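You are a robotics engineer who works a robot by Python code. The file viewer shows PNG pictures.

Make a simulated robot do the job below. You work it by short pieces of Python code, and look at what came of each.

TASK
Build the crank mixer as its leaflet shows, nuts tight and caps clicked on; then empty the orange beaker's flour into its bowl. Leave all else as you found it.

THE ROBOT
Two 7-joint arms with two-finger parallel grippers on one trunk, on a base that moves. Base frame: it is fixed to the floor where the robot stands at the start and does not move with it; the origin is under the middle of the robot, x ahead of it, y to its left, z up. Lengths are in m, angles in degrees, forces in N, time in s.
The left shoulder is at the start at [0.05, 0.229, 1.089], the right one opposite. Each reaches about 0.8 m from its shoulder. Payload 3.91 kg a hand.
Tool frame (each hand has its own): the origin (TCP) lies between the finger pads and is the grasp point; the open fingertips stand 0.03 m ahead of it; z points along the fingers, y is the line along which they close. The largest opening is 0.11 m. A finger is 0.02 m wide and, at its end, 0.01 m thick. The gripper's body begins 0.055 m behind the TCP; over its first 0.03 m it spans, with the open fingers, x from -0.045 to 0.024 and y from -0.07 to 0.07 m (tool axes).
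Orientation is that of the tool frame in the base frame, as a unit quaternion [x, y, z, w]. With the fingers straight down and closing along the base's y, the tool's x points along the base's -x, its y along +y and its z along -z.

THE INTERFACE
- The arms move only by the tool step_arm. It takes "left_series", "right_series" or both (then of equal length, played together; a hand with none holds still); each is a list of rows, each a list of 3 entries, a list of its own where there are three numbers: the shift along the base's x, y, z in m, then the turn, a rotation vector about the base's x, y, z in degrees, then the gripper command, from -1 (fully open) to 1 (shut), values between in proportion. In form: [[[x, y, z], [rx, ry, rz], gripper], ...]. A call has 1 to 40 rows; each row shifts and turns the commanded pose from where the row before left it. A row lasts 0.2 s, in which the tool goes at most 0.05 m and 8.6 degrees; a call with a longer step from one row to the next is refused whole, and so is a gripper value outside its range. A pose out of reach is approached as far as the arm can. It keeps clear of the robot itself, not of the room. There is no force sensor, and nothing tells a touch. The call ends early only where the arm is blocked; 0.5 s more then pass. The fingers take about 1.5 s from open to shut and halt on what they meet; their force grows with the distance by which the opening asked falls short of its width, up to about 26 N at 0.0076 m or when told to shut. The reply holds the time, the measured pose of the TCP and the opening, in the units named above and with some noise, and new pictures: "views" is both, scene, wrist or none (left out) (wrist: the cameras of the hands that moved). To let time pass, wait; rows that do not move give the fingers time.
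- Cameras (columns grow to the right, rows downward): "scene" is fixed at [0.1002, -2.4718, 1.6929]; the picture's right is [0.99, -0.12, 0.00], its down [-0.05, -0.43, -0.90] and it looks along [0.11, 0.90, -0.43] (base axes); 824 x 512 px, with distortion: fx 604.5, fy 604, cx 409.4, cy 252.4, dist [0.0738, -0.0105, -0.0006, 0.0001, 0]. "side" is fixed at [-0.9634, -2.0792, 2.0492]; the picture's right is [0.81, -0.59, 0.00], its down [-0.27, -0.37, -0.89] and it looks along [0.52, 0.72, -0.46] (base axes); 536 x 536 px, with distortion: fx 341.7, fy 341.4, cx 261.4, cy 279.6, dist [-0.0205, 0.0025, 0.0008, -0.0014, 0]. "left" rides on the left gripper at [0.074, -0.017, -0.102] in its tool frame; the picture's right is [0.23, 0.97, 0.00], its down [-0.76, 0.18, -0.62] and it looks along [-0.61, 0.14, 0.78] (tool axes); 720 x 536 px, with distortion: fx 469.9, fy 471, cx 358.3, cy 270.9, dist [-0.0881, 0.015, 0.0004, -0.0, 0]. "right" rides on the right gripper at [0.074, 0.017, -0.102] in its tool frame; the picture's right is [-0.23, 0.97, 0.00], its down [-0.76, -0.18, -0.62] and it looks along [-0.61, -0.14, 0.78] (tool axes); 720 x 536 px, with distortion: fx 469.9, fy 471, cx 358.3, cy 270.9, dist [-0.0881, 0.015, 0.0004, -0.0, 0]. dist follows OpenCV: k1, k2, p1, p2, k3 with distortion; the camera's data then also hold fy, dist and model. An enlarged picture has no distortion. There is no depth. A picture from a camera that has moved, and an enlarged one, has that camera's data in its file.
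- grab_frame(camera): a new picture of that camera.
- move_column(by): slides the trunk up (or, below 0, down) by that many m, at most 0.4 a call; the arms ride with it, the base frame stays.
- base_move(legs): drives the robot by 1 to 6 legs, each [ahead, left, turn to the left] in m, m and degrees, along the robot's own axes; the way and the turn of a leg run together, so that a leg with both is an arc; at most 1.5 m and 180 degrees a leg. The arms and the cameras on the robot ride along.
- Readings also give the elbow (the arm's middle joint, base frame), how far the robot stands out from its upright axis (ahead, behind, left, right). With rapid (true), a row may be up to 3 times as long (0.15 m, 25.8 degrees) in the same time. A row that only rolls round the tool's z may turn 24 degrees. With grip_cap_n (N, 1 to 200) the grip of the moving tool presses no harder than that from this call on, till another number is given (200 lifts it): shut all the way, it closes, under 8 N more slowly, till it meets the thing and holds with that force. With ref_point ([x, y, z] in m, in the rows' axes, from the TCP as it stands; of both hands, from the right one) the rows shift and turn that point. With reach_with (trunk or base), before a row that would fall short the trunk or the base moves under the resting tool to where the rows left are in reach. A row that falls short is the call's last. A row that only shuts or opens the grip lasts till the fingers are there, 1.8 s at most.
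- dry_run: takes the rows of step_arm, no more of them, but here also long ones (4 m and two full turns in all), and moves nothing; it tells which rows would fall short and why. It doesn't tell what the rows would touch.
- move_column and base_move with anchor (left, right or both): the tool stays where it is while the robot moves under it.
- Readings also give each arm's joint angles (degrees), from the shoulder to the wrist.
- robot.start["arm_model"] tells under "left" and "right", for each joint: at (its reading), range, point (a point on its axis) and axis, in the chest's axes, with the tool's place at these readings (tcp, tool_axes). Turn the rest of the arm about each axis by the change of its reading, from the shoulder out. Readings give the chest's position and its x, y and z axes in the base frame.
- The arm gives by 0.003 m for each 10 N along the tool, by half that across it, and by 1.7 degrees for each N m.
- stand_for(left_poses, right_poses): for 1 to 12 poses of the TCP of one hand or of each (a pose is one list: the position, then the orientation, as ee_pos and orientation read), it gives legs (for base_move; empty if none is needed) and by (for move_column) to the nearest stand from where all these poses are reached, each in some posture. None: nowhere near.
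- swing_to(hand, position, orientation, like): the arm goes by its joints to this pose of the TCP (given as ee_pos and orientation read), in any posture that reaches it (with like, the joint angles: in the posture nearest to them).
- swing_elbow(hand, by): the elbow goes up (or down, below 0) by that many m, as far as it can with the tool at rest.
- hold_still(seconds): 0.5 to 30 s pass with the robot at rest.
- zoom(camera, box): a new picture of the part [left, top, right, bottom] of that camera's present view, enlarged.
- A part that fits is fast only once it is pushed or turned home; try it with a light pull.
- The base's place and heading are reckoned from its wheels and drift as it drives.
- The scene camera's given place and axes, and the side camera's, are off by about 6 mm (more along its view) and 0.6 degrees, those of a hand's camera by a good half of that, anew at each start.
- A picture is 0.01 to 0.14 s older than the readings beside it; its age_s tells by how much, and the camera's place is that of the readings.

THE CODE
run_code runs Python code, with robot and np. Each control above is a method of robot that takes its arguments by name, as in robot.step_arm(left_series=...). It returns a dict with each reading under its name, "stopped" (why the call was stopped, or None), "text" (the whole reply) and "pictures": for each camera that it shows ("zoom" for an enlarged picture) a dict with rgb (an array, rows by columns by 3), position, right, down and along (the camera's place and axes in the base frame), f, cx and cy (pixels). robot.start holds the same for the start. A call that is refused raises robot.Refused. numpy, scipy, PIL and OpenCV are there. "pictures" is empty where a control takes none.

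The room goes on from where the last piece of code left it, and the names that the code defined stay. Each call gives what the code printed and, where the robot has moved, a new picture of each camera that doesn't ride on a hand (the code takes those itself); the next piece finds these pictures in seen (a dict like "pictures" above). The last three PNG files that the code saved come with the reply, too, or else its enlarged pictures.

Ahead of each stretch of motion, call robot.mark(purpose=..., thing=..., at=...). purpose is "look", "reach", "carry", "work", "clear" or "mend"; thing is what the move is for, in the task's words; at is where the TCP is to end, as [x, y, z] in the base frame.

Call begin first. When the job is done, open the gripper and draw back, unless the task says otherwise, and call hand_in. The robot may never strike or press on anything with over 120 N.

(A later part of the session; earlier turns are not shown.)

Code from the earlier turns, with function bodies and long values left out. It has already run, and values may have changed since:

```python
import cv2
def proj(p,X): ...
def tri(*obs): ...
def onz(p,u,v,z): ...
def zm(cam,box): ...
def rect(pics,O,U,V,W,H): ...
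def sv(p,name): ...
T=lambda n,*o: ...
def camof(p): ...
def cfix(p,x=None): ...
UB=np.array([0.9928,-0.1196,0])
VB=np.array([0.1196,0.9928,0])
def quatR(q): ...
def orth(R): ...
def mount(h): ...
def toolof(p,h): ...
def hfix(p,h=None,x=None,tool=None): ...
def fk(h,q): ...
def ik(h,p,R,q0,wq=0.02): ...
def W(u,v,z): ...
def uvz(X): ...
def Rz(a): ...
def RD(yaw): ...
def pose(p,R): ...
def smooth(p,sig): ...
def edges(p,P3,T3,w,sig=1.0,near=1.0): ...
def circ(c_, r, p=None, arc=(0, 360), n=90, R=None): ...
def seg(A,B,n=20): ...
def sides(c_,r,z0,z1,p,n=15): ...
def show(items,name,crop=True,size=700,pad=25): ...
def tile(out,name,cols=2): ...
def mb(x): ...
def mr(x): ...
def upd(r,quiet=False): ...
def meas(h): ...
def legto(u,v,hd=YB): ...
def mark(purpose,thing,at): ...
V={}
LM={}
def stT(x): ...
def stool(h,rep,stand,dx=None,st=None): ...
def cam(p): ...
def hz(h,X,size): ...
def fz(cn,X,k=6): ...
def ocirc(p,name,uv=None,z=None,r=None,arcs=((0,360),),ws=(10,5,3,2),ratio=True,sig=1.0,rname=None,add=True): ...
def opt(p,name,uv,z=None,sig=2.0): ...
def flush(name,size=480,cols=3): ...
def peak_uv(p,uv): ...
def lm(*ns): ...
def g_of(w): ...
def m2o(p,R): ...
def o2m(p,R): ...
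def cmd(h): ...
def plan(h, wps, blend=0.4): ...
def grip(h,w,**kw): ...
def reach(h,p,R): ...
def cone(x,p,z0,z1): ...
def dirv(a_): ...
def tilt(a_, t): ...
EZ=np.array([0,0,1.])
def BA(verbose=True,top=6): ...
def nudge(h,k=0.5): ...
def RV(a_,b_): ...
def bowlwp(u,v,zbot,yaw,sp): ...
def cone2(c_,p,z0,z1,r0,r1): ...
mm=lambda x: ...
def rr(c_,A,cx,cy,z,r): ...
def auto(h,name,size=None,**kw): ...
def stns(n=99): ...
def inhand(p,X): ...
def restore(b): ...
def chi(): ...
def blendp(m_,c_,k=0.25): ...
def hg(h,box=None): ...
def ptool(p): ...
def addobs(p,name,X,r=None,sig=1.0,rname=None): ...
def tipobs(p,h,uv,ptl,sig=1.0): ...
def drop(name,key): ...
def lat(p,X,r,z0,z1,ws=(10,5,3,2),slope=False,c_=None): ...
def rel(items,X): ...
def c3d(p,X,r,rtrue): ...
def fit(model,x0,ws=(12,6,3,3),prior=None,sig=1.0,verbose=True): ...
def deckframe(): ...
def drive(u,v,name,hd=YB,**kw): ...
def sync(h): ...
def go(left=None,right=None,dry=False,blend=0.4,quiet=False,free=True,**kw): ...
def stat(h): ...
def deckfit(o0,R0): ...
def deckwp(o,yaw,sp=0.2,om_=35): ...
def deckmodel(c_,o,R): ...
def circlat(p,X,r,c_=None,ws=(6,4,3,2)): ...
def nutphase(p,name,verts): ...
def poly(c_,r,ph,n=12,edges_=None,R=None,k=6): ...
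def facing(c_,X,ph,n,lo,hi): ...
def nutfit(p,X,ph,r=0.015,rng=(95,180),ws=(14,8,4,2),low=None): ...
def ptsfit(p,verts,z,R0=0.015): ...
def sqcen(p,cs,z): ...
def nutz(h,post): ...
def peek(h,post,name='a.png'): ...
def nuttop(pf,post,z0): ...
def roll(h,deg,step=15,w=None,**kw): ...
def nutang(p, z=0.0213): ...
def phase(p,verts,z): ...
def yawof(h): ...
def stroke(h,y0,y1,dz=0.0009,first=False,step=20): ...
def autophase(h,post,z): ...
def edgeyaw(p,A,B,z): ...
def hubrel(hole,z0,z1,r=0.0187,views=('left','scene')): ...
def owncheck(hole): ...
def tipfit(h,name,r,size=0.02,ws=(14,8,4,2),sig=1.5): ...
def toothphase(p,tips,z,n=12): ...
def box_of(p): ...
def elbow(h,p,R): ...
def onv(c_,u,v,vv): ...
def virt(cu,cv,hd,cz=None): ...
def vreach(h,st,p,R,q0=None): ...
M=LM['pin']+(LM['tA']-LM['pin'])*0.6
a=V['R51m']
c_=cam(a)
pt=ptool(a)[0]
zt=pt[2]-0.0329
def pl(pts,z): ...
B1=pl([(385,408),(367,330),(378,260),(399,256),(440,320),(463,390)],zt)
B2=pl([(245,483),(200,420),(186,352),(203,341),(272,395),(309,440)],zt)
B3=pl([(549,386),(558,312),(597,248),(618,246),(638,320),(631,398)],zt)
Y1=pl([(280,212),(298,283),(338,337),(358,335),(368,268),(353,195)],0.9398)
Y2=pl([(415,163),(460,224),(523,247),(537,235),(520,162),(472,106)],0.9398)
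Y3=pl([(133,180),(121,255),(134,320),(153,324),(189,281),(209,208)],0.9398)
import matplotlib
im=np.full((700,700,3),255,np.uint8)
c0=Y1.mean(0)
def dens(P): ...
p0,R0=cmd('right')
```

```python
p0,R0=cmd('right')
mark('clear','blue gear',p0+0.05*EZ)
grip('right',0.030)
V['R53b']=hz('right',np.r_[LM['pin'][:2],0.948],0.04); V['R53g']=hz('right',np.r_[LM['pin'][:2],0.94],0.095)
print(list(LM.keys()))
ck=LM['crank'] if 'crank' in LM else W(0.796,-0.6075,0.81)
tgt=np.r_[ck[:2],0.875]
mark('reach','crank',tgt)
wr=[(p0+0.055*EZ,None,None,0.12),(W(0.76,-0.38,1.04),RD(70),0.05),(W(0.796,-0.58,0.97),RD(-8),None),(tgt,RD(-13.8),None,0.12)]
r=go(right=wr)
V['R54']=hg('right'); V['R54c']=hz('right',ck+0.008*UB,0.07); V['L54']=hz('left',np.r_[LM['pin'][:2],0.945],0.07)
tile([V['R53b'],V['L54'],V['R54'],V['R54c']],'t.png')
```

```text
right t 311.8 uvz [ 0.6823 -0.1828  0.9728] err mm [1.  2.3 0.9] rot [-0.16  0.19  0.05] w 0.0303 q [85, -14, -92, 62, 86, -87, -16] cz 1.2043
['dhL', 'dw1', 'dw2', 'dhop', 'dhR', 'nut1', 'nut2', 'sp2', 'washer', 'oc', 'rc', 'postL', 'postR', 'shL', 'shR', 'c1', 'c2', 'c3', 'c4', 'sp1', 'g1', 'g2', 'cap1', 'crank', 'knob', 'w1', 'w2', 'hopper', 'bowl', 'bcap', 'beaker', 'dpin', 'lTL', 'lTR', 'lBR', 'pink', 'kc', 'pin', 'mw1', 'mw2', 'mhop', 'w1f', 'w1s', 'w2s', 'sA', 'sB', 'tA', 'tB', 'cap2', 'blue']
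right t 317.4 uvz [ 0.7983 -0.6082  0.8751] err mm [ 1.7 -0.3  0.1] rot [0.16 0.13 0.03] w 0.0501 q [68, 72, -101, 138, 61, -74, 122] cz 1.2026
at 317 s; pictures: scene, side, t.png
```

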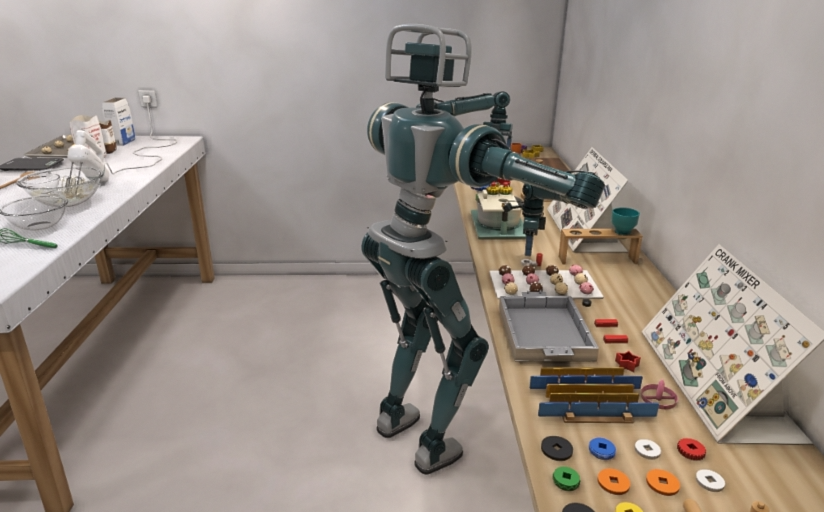

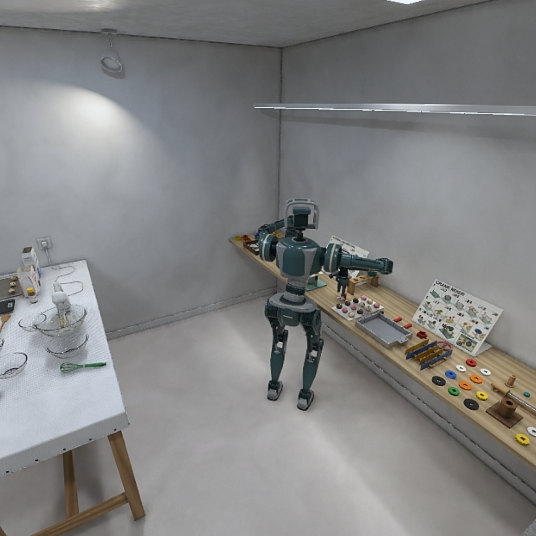

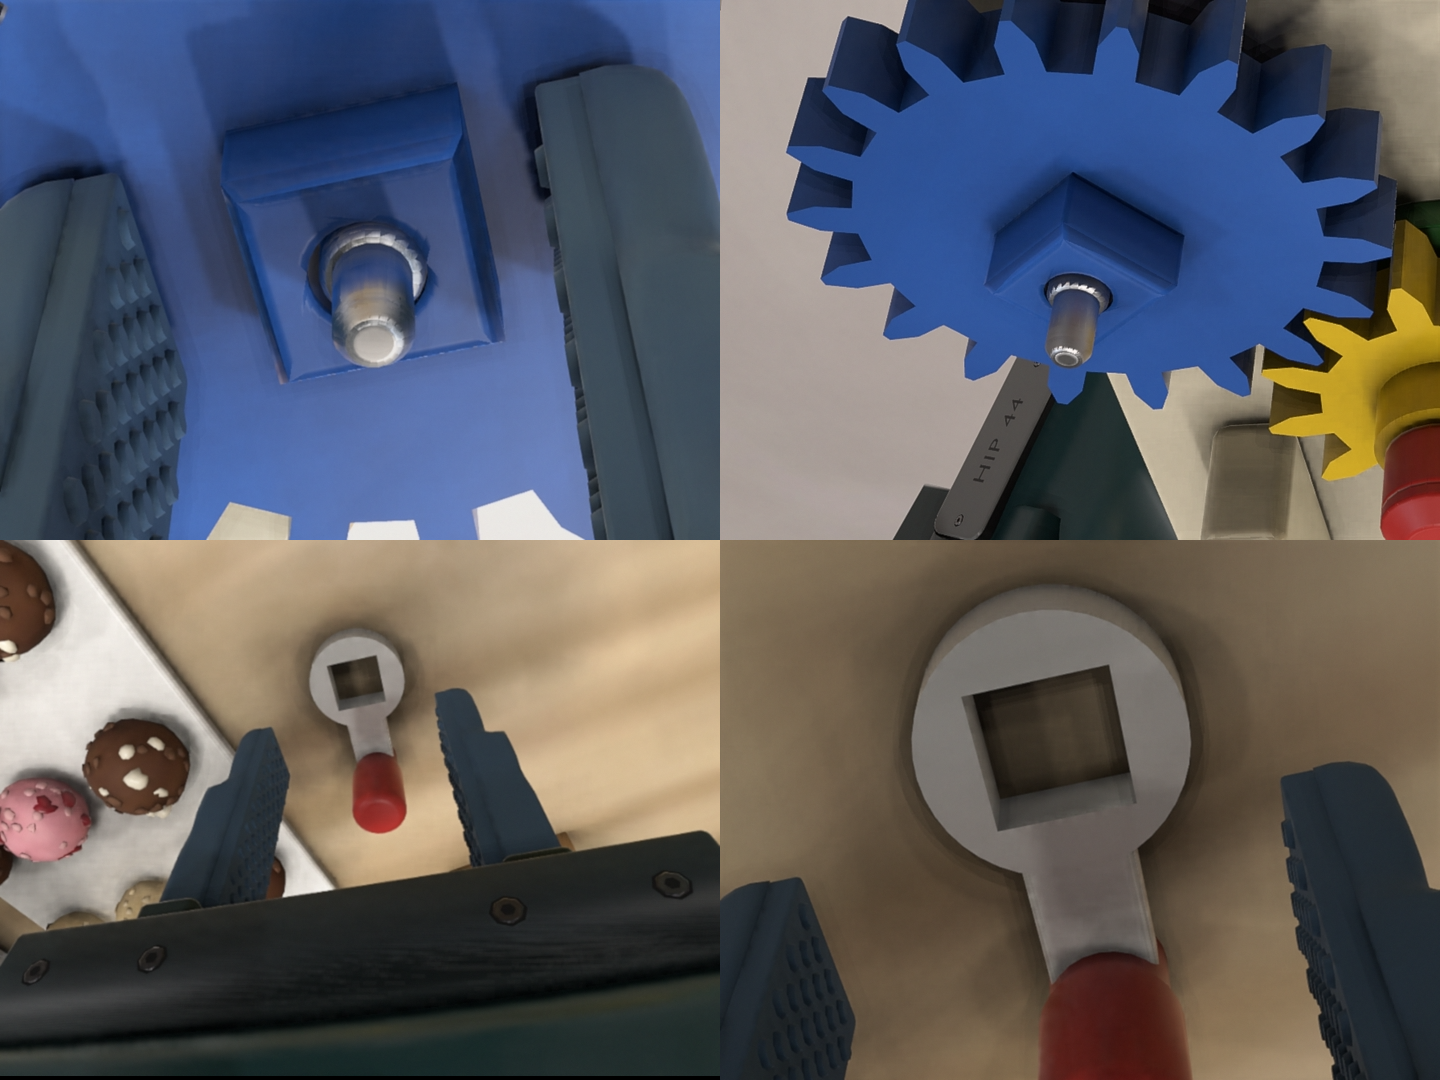

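```python
p=V['R54c']
m,yc=sqcen(p,[(242,156),(389,124),(416,263),(278,290)],0.810); ihc=inhand(p,m); print(ihc, yawof('right'))
c0=cam(V['R54']); print('tray edge',uvz(onz(c0,82,0,0.802)),uvz(onz(c0,290,283,0.802)))
c_=cam(V['R53b']); e0=onz(c_,223,131,0.9397);e1=onz(c_,457,85,0.9397); print('boss foot edge',np.linalg.norm(e1-e0),np.degrees(np.arctan2((e1-e0)@VB,(e1-e0)@UB))%90)
opt(V['L54'],'pin',(348,359))
phL,XL=toothphase(V['L54'],[(289,23),(402,29),(514,62),(602,117),(656,185),(671,252),(653,311),(604,360),(530,392),(439,408),(345,403),(251,379),(167,336),(103,280),(67,216),(68,150),(107,90),(184,44)],0.9397,18); print(phL%20)
p0,R0=cmd('right')
g=np.r_[(p0+R0@np.r_[ihc[:2],0])[:2],0.8322]
mark('reach','crank',g)
r=go(right=[(g+0.015*EZ,RD(yc),0.047,0.08),(g,None,None,0.04)])
V['R55c']=hz('right',np.r_[g[:2],0.808],0.05); sv(V['R55c'],'t.png')
```

```text
square [ 0.7943 -0.6073  0.81  ] side 0.01882 yaw -14.23
[0.003  0.     0.0651] -13.795634623733932
tray edge [ 0.7068 -0.6691  0.802 ] [ 0.847  -0.6705  0.802 ]
boss foot edge 0.018075573068580247 39.11694692069895
gear [ 0.6811 -0.184   0.9397] 0.039795004568942555 phase -9.638330667592811
10.361669332407189
right t 318.9 uvz [ 0.796  -0.6069  0.833 ] err mm [2.  0.4 0.8] rot [ 0.07 -0.24  0.03] w 0.0472 q [64, 68, -106, 133, 54, -69, 125] cz 1.2008
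at 319 s; pictures: scene, side, t.png
```

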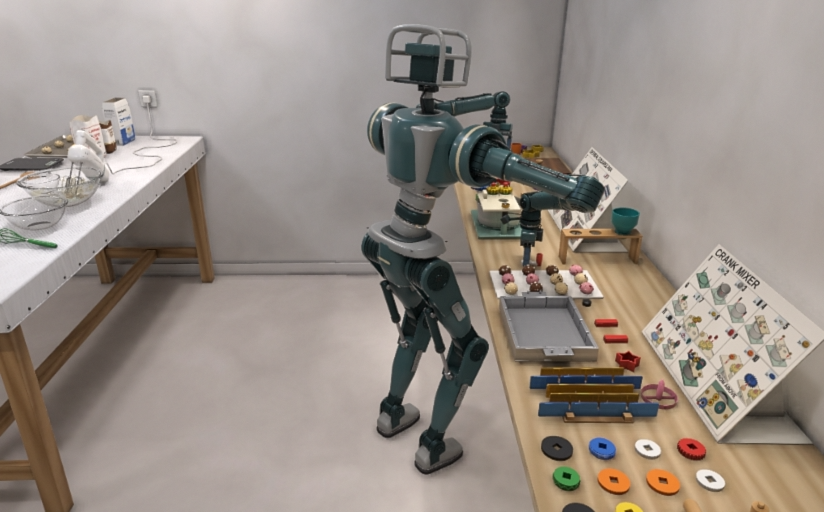

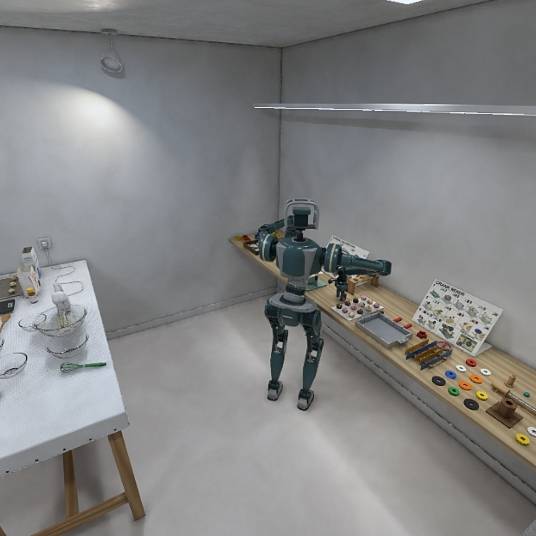

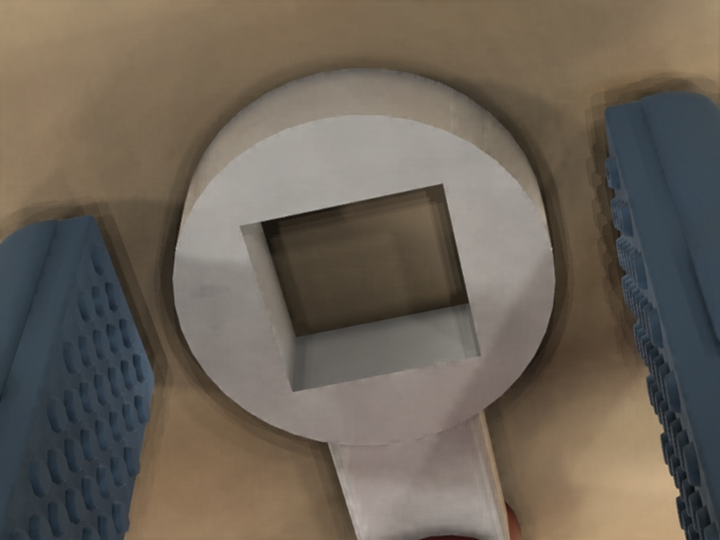

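```python
p=V['R55c']; m,yc=sqcen(p,[(240,226),(443,183),(481,356),(293,392)],0.810); print(inhand(p,m),yawof('right'))
grip('right',0.0)
V['R56c']=hz('right',np.r_[g[:2],0.808],0.05)
p0,R0=cmd('right'); R1=RD(129.8)
ihc=inhand(p,m)
tgt=np.r_[(LM['pin']-R1@np.r_[ihc[0],0,0])[:2],1.005]
mark('carry','crank',tgt)
wr=[(p0+0.07*EZ,None,None,0.12),(W(0.80,-0.55,1.0),RD(10),None),(W(0.76,-0.36,1.04),RD(85),None),(W(0.695,-0.21,1.03),R1,None),(tgt,R1,None,0.08)]
r=go(right=wr)
V['R57c']=hz('right',np.r_[LM['pin'][:2],0.968],0.07); V['L57c']=hz('left',LM['pin']+0.004*EZ,0.07); V['R57']=hg('right')
tile([V['R56c'],V['R57'],V['R57c'],V['L57c']],'t.png')
```

```text
square [ 0.7948 -0.6074  0.81  ] side 0.01882 yaw -13.84
[-0.0001 -0.0002  0.0225] -14.221016307217948
right t 319.9 uvz [ 0.7959 -0.6069  0.8331] err mm [1.5 0.4 0.8] rot [ 0.08 -0.19  0.04] w 0.0345 q [64, 68, -106, 133, 54, -69, 125] cz 1.2008
right t 325.4 uvz [ 0.6803 -0.1865  1.0069] err mm [-0.8 -1.   1.9] rot [ 0.28  0.15 -0.16] w 0.0345 q [90, -13, -90, 64, 89, -90, -14] cz 1.1985
at 325 s; pictures: scene, side, t.png
```

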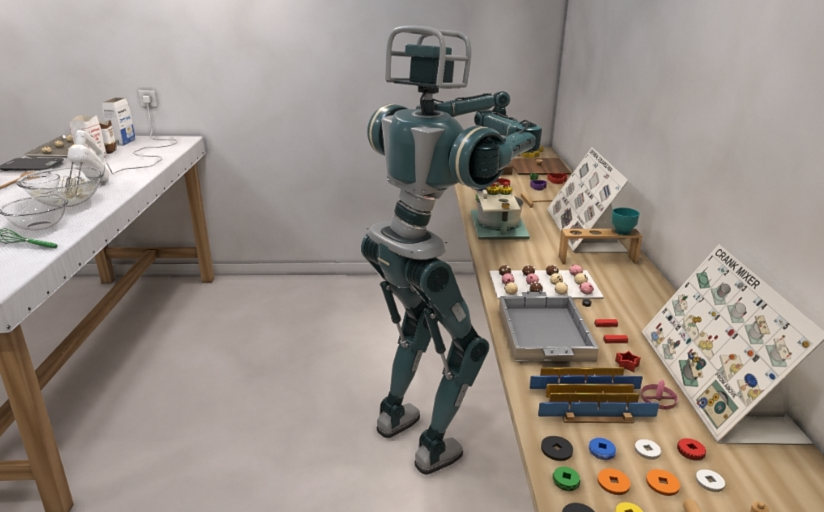

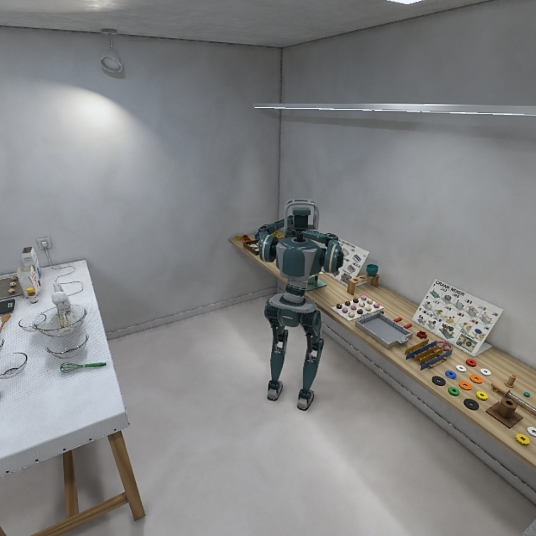

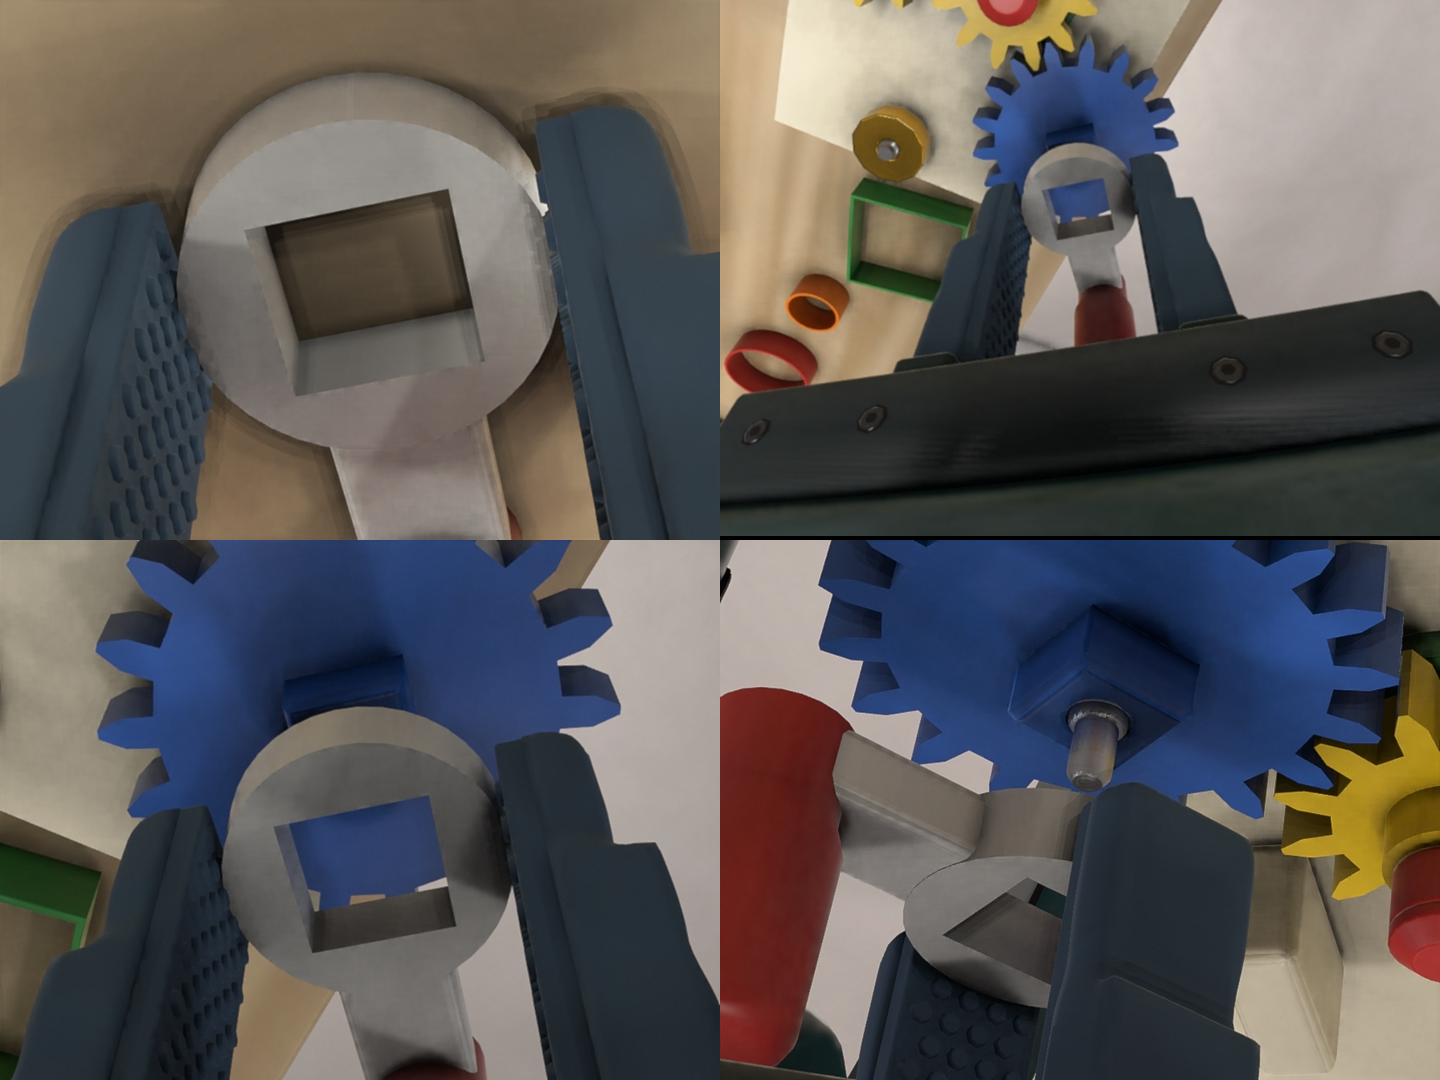

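```python
V['R57g']=hz('right',np.r_[LM['pin'][:2],0.94],0.09); V['R57p']=hz('right',LM['postL'],0.04)
ocirc(V['R57p'],'postL',r=0.003,rname='x',ratio=False,ws=(14,8,4,2)); flush('f.png')
opt(V['L57c'],'pin',(366,244)); BA(1)
sv(V['R57g'],'t.png')
a=V['R57c']; pt=ptool(a)[0]; print(uvz(pt))
m,yc=sqcen(a,[(274,287),(430,255),(456,386),(313,412)],pt[2]-0.0225); print(inhand(a,m),(uvz(m)-uvz(LM['pin']))*1000)
c_=cam(a); e0=onz(c_,284,140,0.9397);e1=onz(c_,403,115,0.9397); print('boss foot edge',np.linalg.norm(e1-e0),np.degrees(np.arctan2((e1-e0)@VB,(e1-e0)@UB))%90, uvz((e0+e1)/2+0.009*dirv(130)))
```

```text
postL uvz [ 0.7484 -0.1493  0.9378] r 0.00296 med 0.20 n 90
worst [(1.3, ('stn', ('left', 132))), (1.3, ('stn', ('right', 141))), (1.3, ('stn', ('right', 107))), (1.1, ('stn', ('right', 2))), (1.1, ('stn', ('right', 113))), (1.0, ('stn', ('right', 34)))]
[ 0.6802 -0.1855  1.0058]
square [ 0.6797 -0.1851  0.9833] side 0.01880 yaw 39.68
[-0.0006  0.0001  0.0225] [-1.4016  0.4137 23.7862]
boss foot edge 0.01797398773606322 39.30834726321061 [ 0.6815 -0.1848  0.9397]
at 325 s; pictures: f.png, t.png
```

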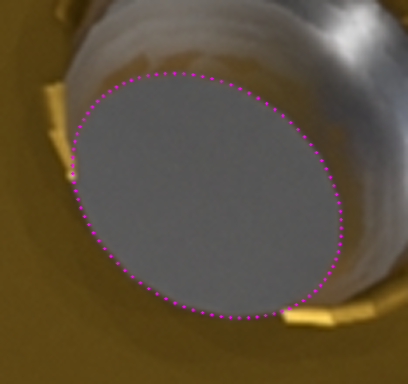

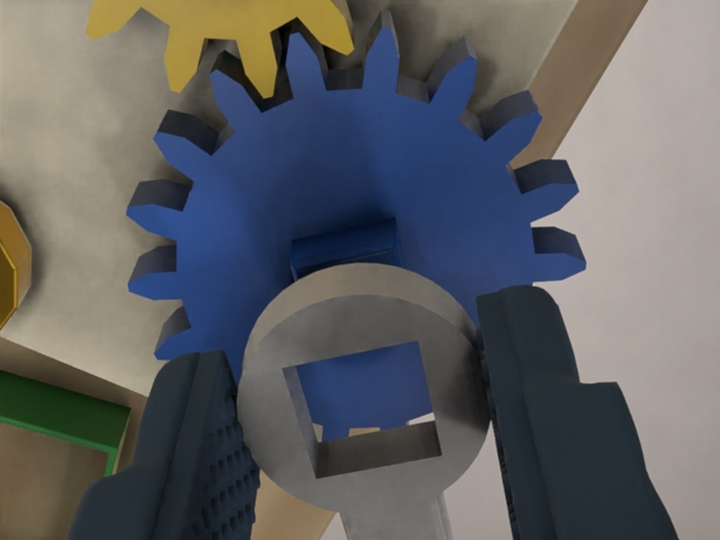

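```python
phR,XR=toothphase(V['R57g'],[(295,33),(387,28),(473,57),(539,114),(577,189),(585,264),(156,355),(129,287),(128,210),(156,136),(213,72)],0.9397,18); print(phR%20+120,(uvz(m)-uvz(XR))*1000)
d=m-XR; dy=phR%20+120-(yc+90)
p0,R0=cmd('right'); p1=p0-np.r_[d[:2],0]; dz=(m[2]-0.010)-0.9530; print(dz,dy)
mark('carry','crank',p1-dz*EZ)
r=go(right=[(p1-0.008*EZ,Rz(dy)@R0,None,0.03),(p1-dz*EZ,None,None,0.03)],blend=0.3,free=False)
V['R58c']=hz('right',np.r_[LM['pin'][:2],0.955],0.05); V['L58c']=hz('left',LM['pin']-0.008*EZ,0.05); V['R58g']=hz('right',np.r_[LM['pin'][:2],0.94],0.09)
tile([V['R58c'],V['L58c'],V['R58g']],'t.png')
```

```text
gear [ 0.6816 -0.1851  0.9397] 0.03949141298132784 phase -9.924969050934697
130.0750309490653 [-1.964   0.0531 43.6176]
0.020317620739420117 0.39280643871992993
right t 326.7 uvz [ 0.6828 -0.1876  0.9851] err mm [-0.2 -1.8  0.2] rot [ 0.29  0.23 -0.1 ] w 0.0345 q [87, -13, -91, 64, 88, -88, -15] cz 1.1985
at 327 s; pictures: scene, side, t.png
```

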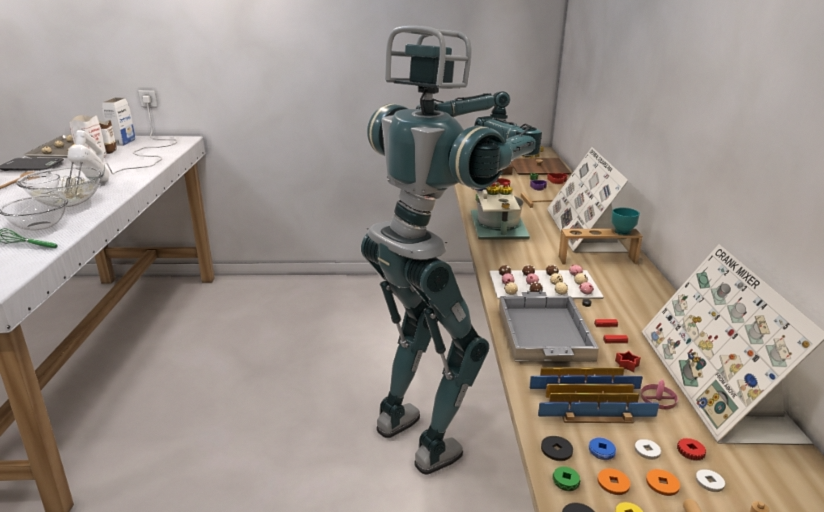

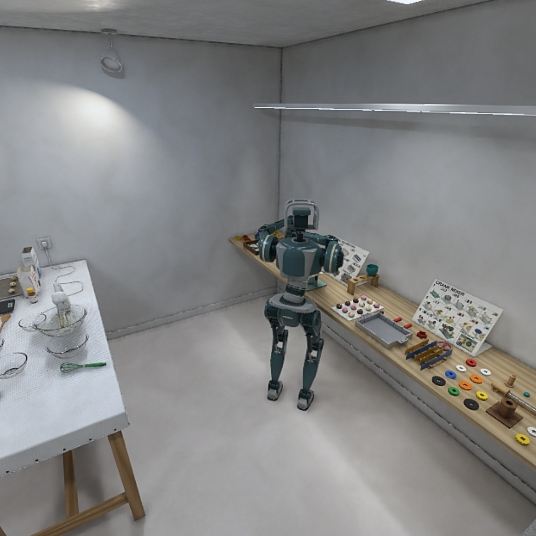

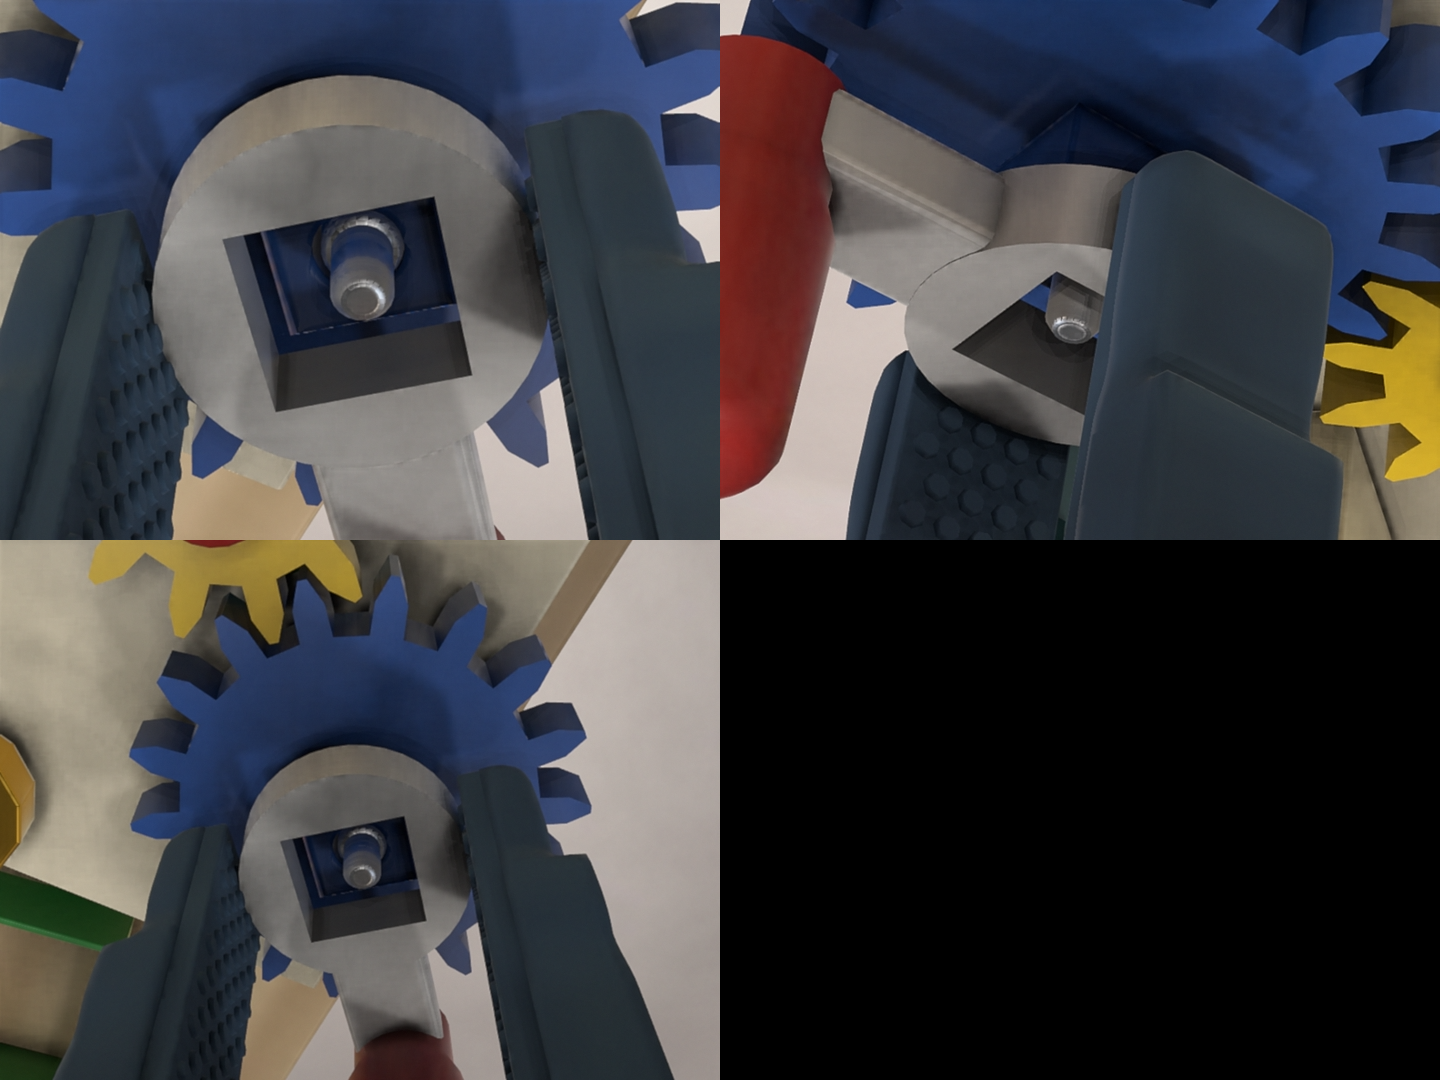

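```python
a=V['R58c']; pt=ptool(a)[0]; print(uvz(pt))
m,yc=sqcen(a,[(222,240),(436,197),(472,375),(276,411)],pt[2]-0.0225)
T2=onz(cam(a),363,299,LM['pin'][2]); print('vs pin',(uvz(m)-uvz(T2))*1000)
phR,XR=toothphase(V['R58g'],[(301,41),(395,36),(483,66),(549,123),(585,195),(591,269),(466,431),(334,454),(268,438),(132,287),(131,212),(159,139),(219,78)],0.9397,18); print(phR%20+120,(uvz(m)-uvz(XR))*1000)
d=m-(XR+T2)/2; dy=phR%20+120-(yc+90); print(uvz(d)*1000,dy)
assert np.linalg.norm(d[:2])<0.003 and abs(dy)<1.5
p0,R0=cmd('right'); p1=p0-np.r_[d[:2],0]; dz=m[2]-0.9497+0.0005; print(dz)
mark('carry','crank',p1-dz*EZ)
r=go(right=[(p1-0.0005*EZ,Rz(dy)@R0,None,0.006),(p1-dz*EZ,None,None,0.015)],blend=0.2,free=False)
V['R59c']=hz('right',np.r_[LM['pin'][:2],0.95],0.05); V['L59c']=hz('left',LM['pin']-0.012*EZ,0.07)
tile([V['R59c'],V['L59c']],'t.png')
```

```text
[ 0.6829 -0.1862  0.985 ]
square [ 0.6824 -0.1857  0.9625] side 0.01885 yaw 40.11
vs pin [ 1.2661 -0.1365  2.9736]
gear [ 0.6816 -0.1855  0.9397] 0.0395471808607511 phase -9.985584757965942
130.01441524203406 [ 0.8399 -0.2514 22.805 ]
[ 1.053  -0.194  12.8893] -0.09267045826302933
0.01330499250435152
right t 328.3 uvz [ 0.6812 -0.1862  0.9736] err mm [-0.7 -0.6  1.9] rot [0.19 0.13 0.02] w 0.0345 q [86, -14, -92, 63, 87, -87, -15] cz 1.1985
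at 328 s; pictures: scene, side, t.png
```

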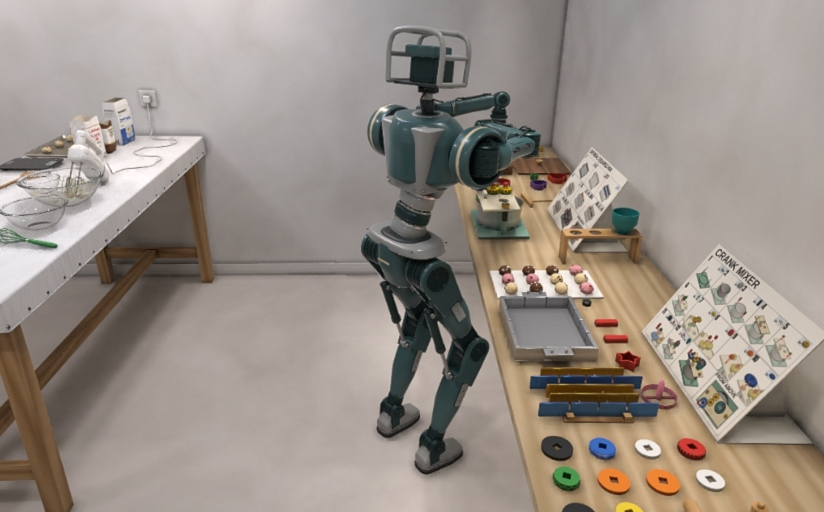

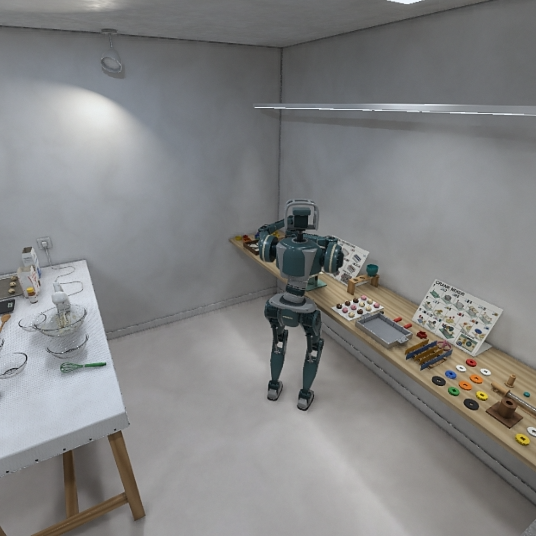

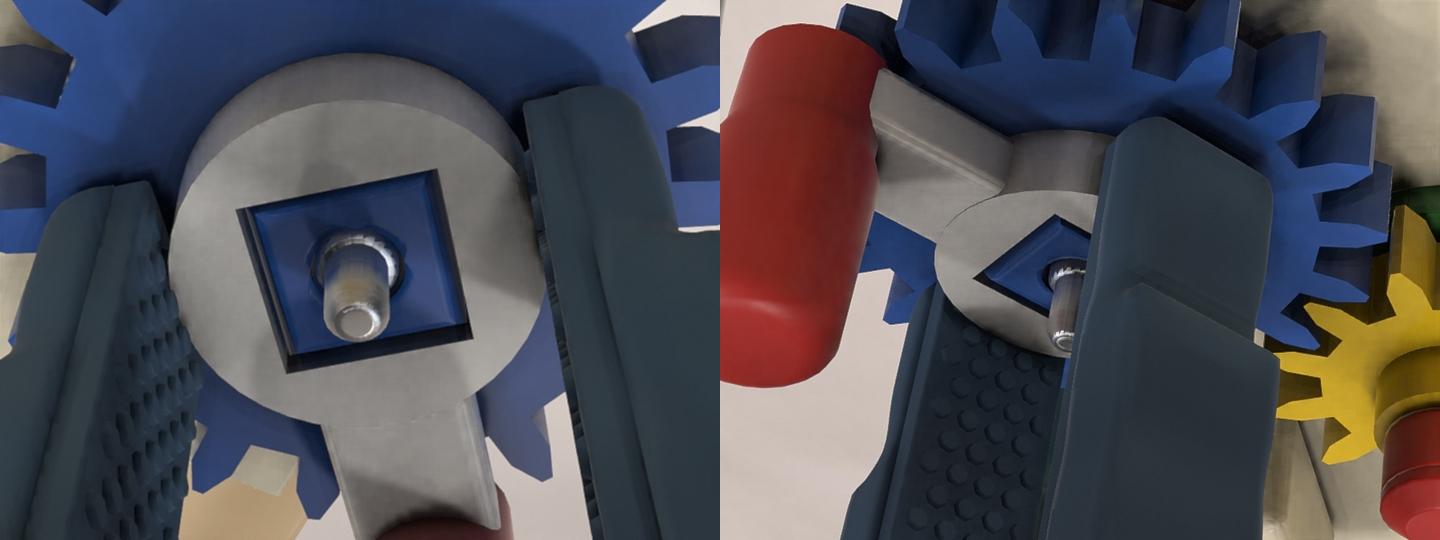

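```python
p0,R0=cmd('right')
mark('clear','crank',p0+0.06*EZ)
grip('right',0.046)
bc=W(0.9236,-0.888,0.813); LM['bcap']=bc
tgt=np.r_[bc[:2],0.885]
mark('reach','black cap',tgt)
wr=[(p0+0.06*EZ,None,None,0.12),(W(0.80,-0.42,1.05),RD(115),0.044),(W(0.92,-0.85,0.99),RD(92),None),(tgt,RD(90),None,0.12)]
r=go(right=wr)
V['R60']=hg('right'); V['R60c']=hz('right',bc-0.004*EZ,0.06); V['L60']=hz('left',np.r_[LM['pin'][:2],0.95],0.07)
tile([V['R60'],V['R60c'],V['L60']],'t.png')
```

```text
right t 328.9 uvz [ 0.6799 -0.1869  0.9712] err mm [-2.  -1.3 -0.5] rot [0.09 0.16 0.09] w 0.0457 q [86, -14, -92, 63, 87, -87, -15] cz 1.1985
right t 334.6 uvz [ 0.9239 -0.8881  0.8852] err mm [ 0.4 -0.1  0.2] rot [ 0.08 -0.2   0.26] w 0.0445 q [84, 117, -111, 112, 82, -64, -56] cz 1.2016
at 335 s; pictures: scene, side, t.png
```

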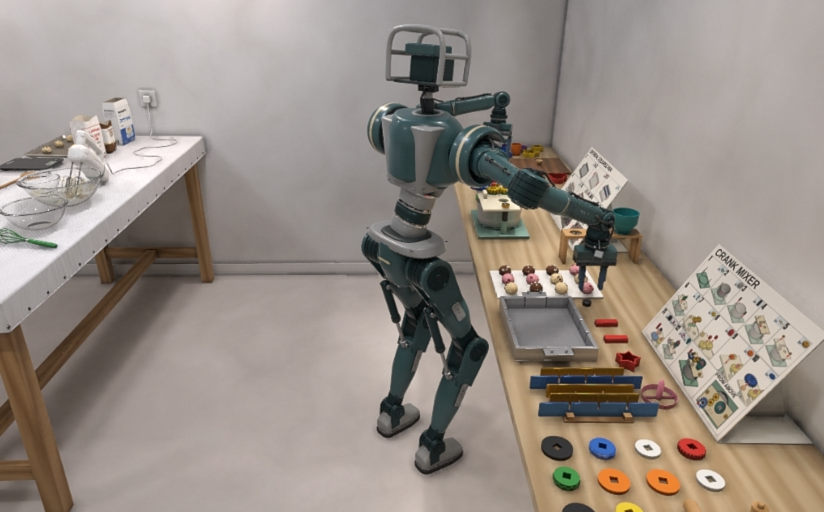

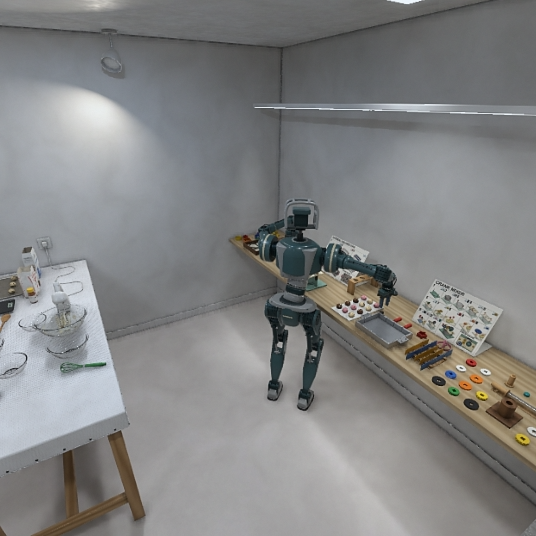

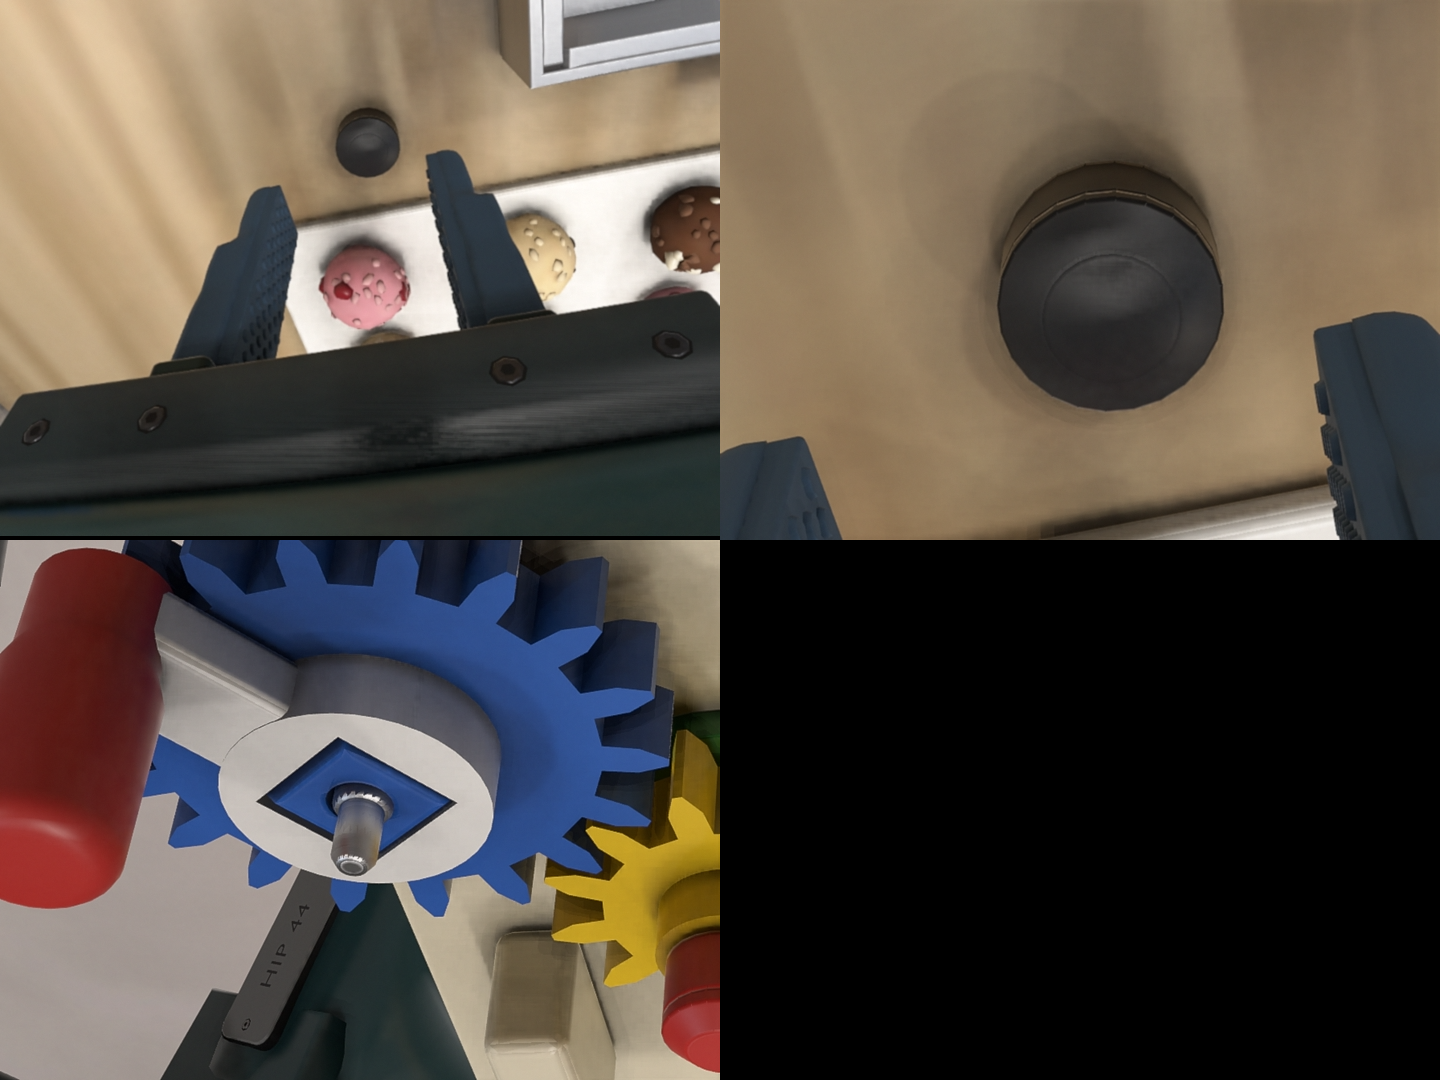

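```python
p=V['R60c']; c_=cam(p); X=onz(c_,392,317,0.8139); ihk=inhand(p,X); print(uvz(X),ihk)
print('r',[np.linalg.norm(onz(c_,u,v,0.811)[:2]-X[:2]) for u,v in ((278,305),(503,300),(392,410))], np.linalg.norm(onz(c_,395,162,0.8)[:2]-X[:2]))
p0,R0=cmd('right')
g=np.r_[(p0+R0@np.r_[ihk[:2],0])[:2],0.8322]
mark('reach','black cap',g)
r=go(right=[(g+0.025*EZ,None,0.038,0.08),(g,None,0.037,0.05)])
V['R61c']=hz('right',np.r_[g[:2],0.808],0.04); sv(V['R61c'],'t.png')
```

```text
[ 0.9207 -0.8845  0.8139] [-0.0034  0.0031  0.0712]
r [np.float64(0.01299418225838295), np.float64(0.012703358908891661), np.float64(0.013091782746623443)] 0.012644504852391259
right t 336.2 uvz [ 0.9184 -0.8839  0.8322] err mm [-2.1  0.6  0. ] rot [ 0.11 -0.19  0.25] w 0.0375 q [84, 112, -121, 108, 79, -54, -53] cz 1.2021
at 336 s; pictures: scene, side, t.png
```

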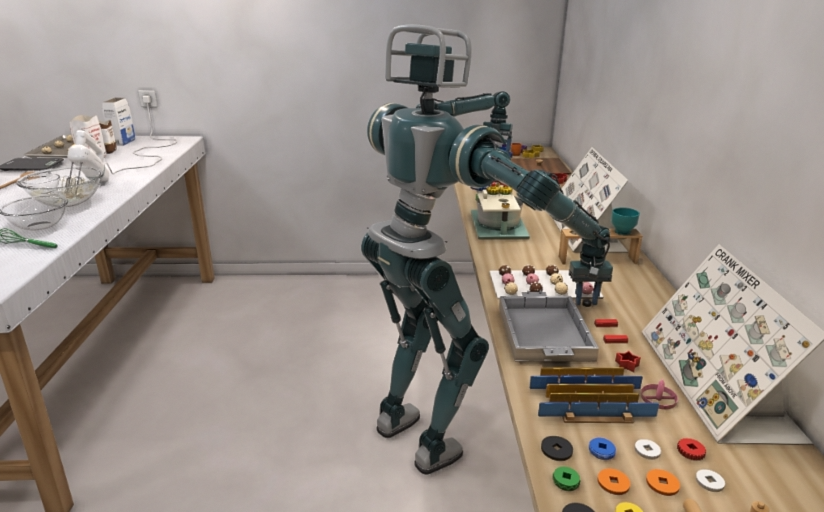

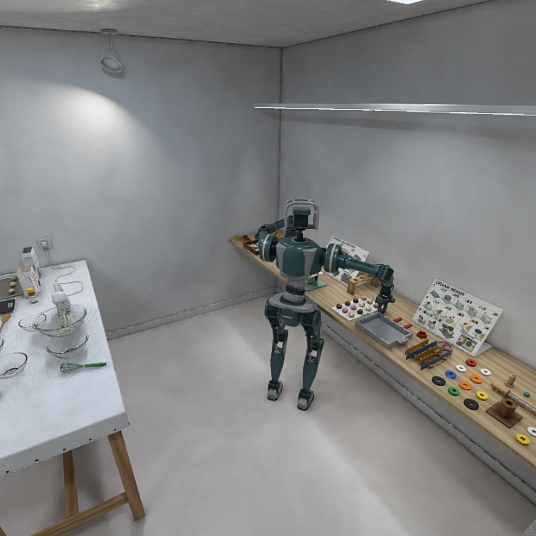

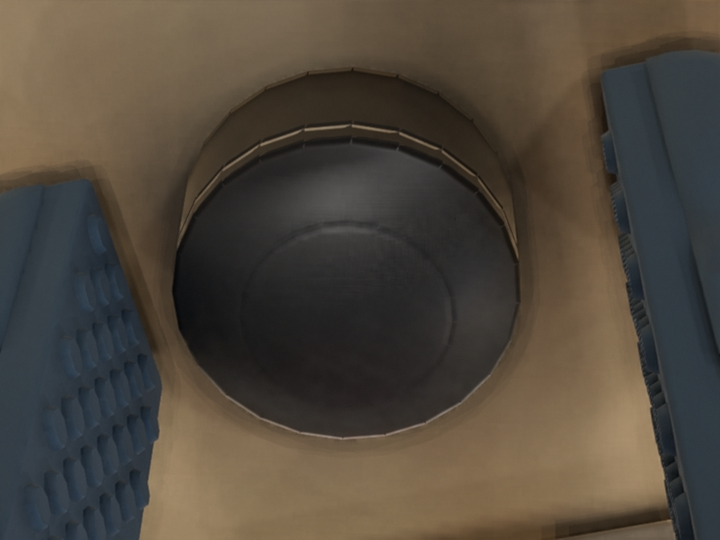

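```python
grip('right',0.0)
V['R62c']=hz('right',np.r_[g[:2],0.808],0.04)
p0,R0=cmd('right'); R1=RD(130)
tgt=np.r_[(LM['pin']+0.0012*UB)[:2],1.009]
mark('carry','black cap',tgt)
wr=[(p0+0.07*EZ,None,None,0.12),(W(0.90,-0.78,1.0),RD(95),None),(W(0.78,-0.38,1.05),RD(122),None),(W(0.70,-0.215,1.03),R1,None),(tgt,R1,None,0.08)]
r=go(right=wr)
V['R63c']=hz('right',np.r_[LM['pin'][:2],0.972],0.06); V['L63c']=hz('left',LM['pin']+0.008*EZ,0.065); V['R63g']=hz('right',np.r_[LM['pin'][:2],0.94],0.09)
tile([V['R62c'],V['R63g'],V['R63c'],V['L63c']],'t.png')
```

```text
right t 337.0 uvz [ 0.9184 -0.8838  0.8322] err mm [-1.9  0.7  0. ] rot [ 0.1  -0.16  0.23] w 0.0247 q [84, 112, -121, 108, 79, -54, -53] cz 1.2021
right t 342.5 uvz [ 0.6822 -0.1866  1.0101] err mm [-0.1 -1.1  1.1] rot [-0.2   0.18  0.05] w 0.0247 q [90, -14, -90, 63, 90, -90, -15] cz 1.2026
at 342 s; pictures: scene, side, t.png
```

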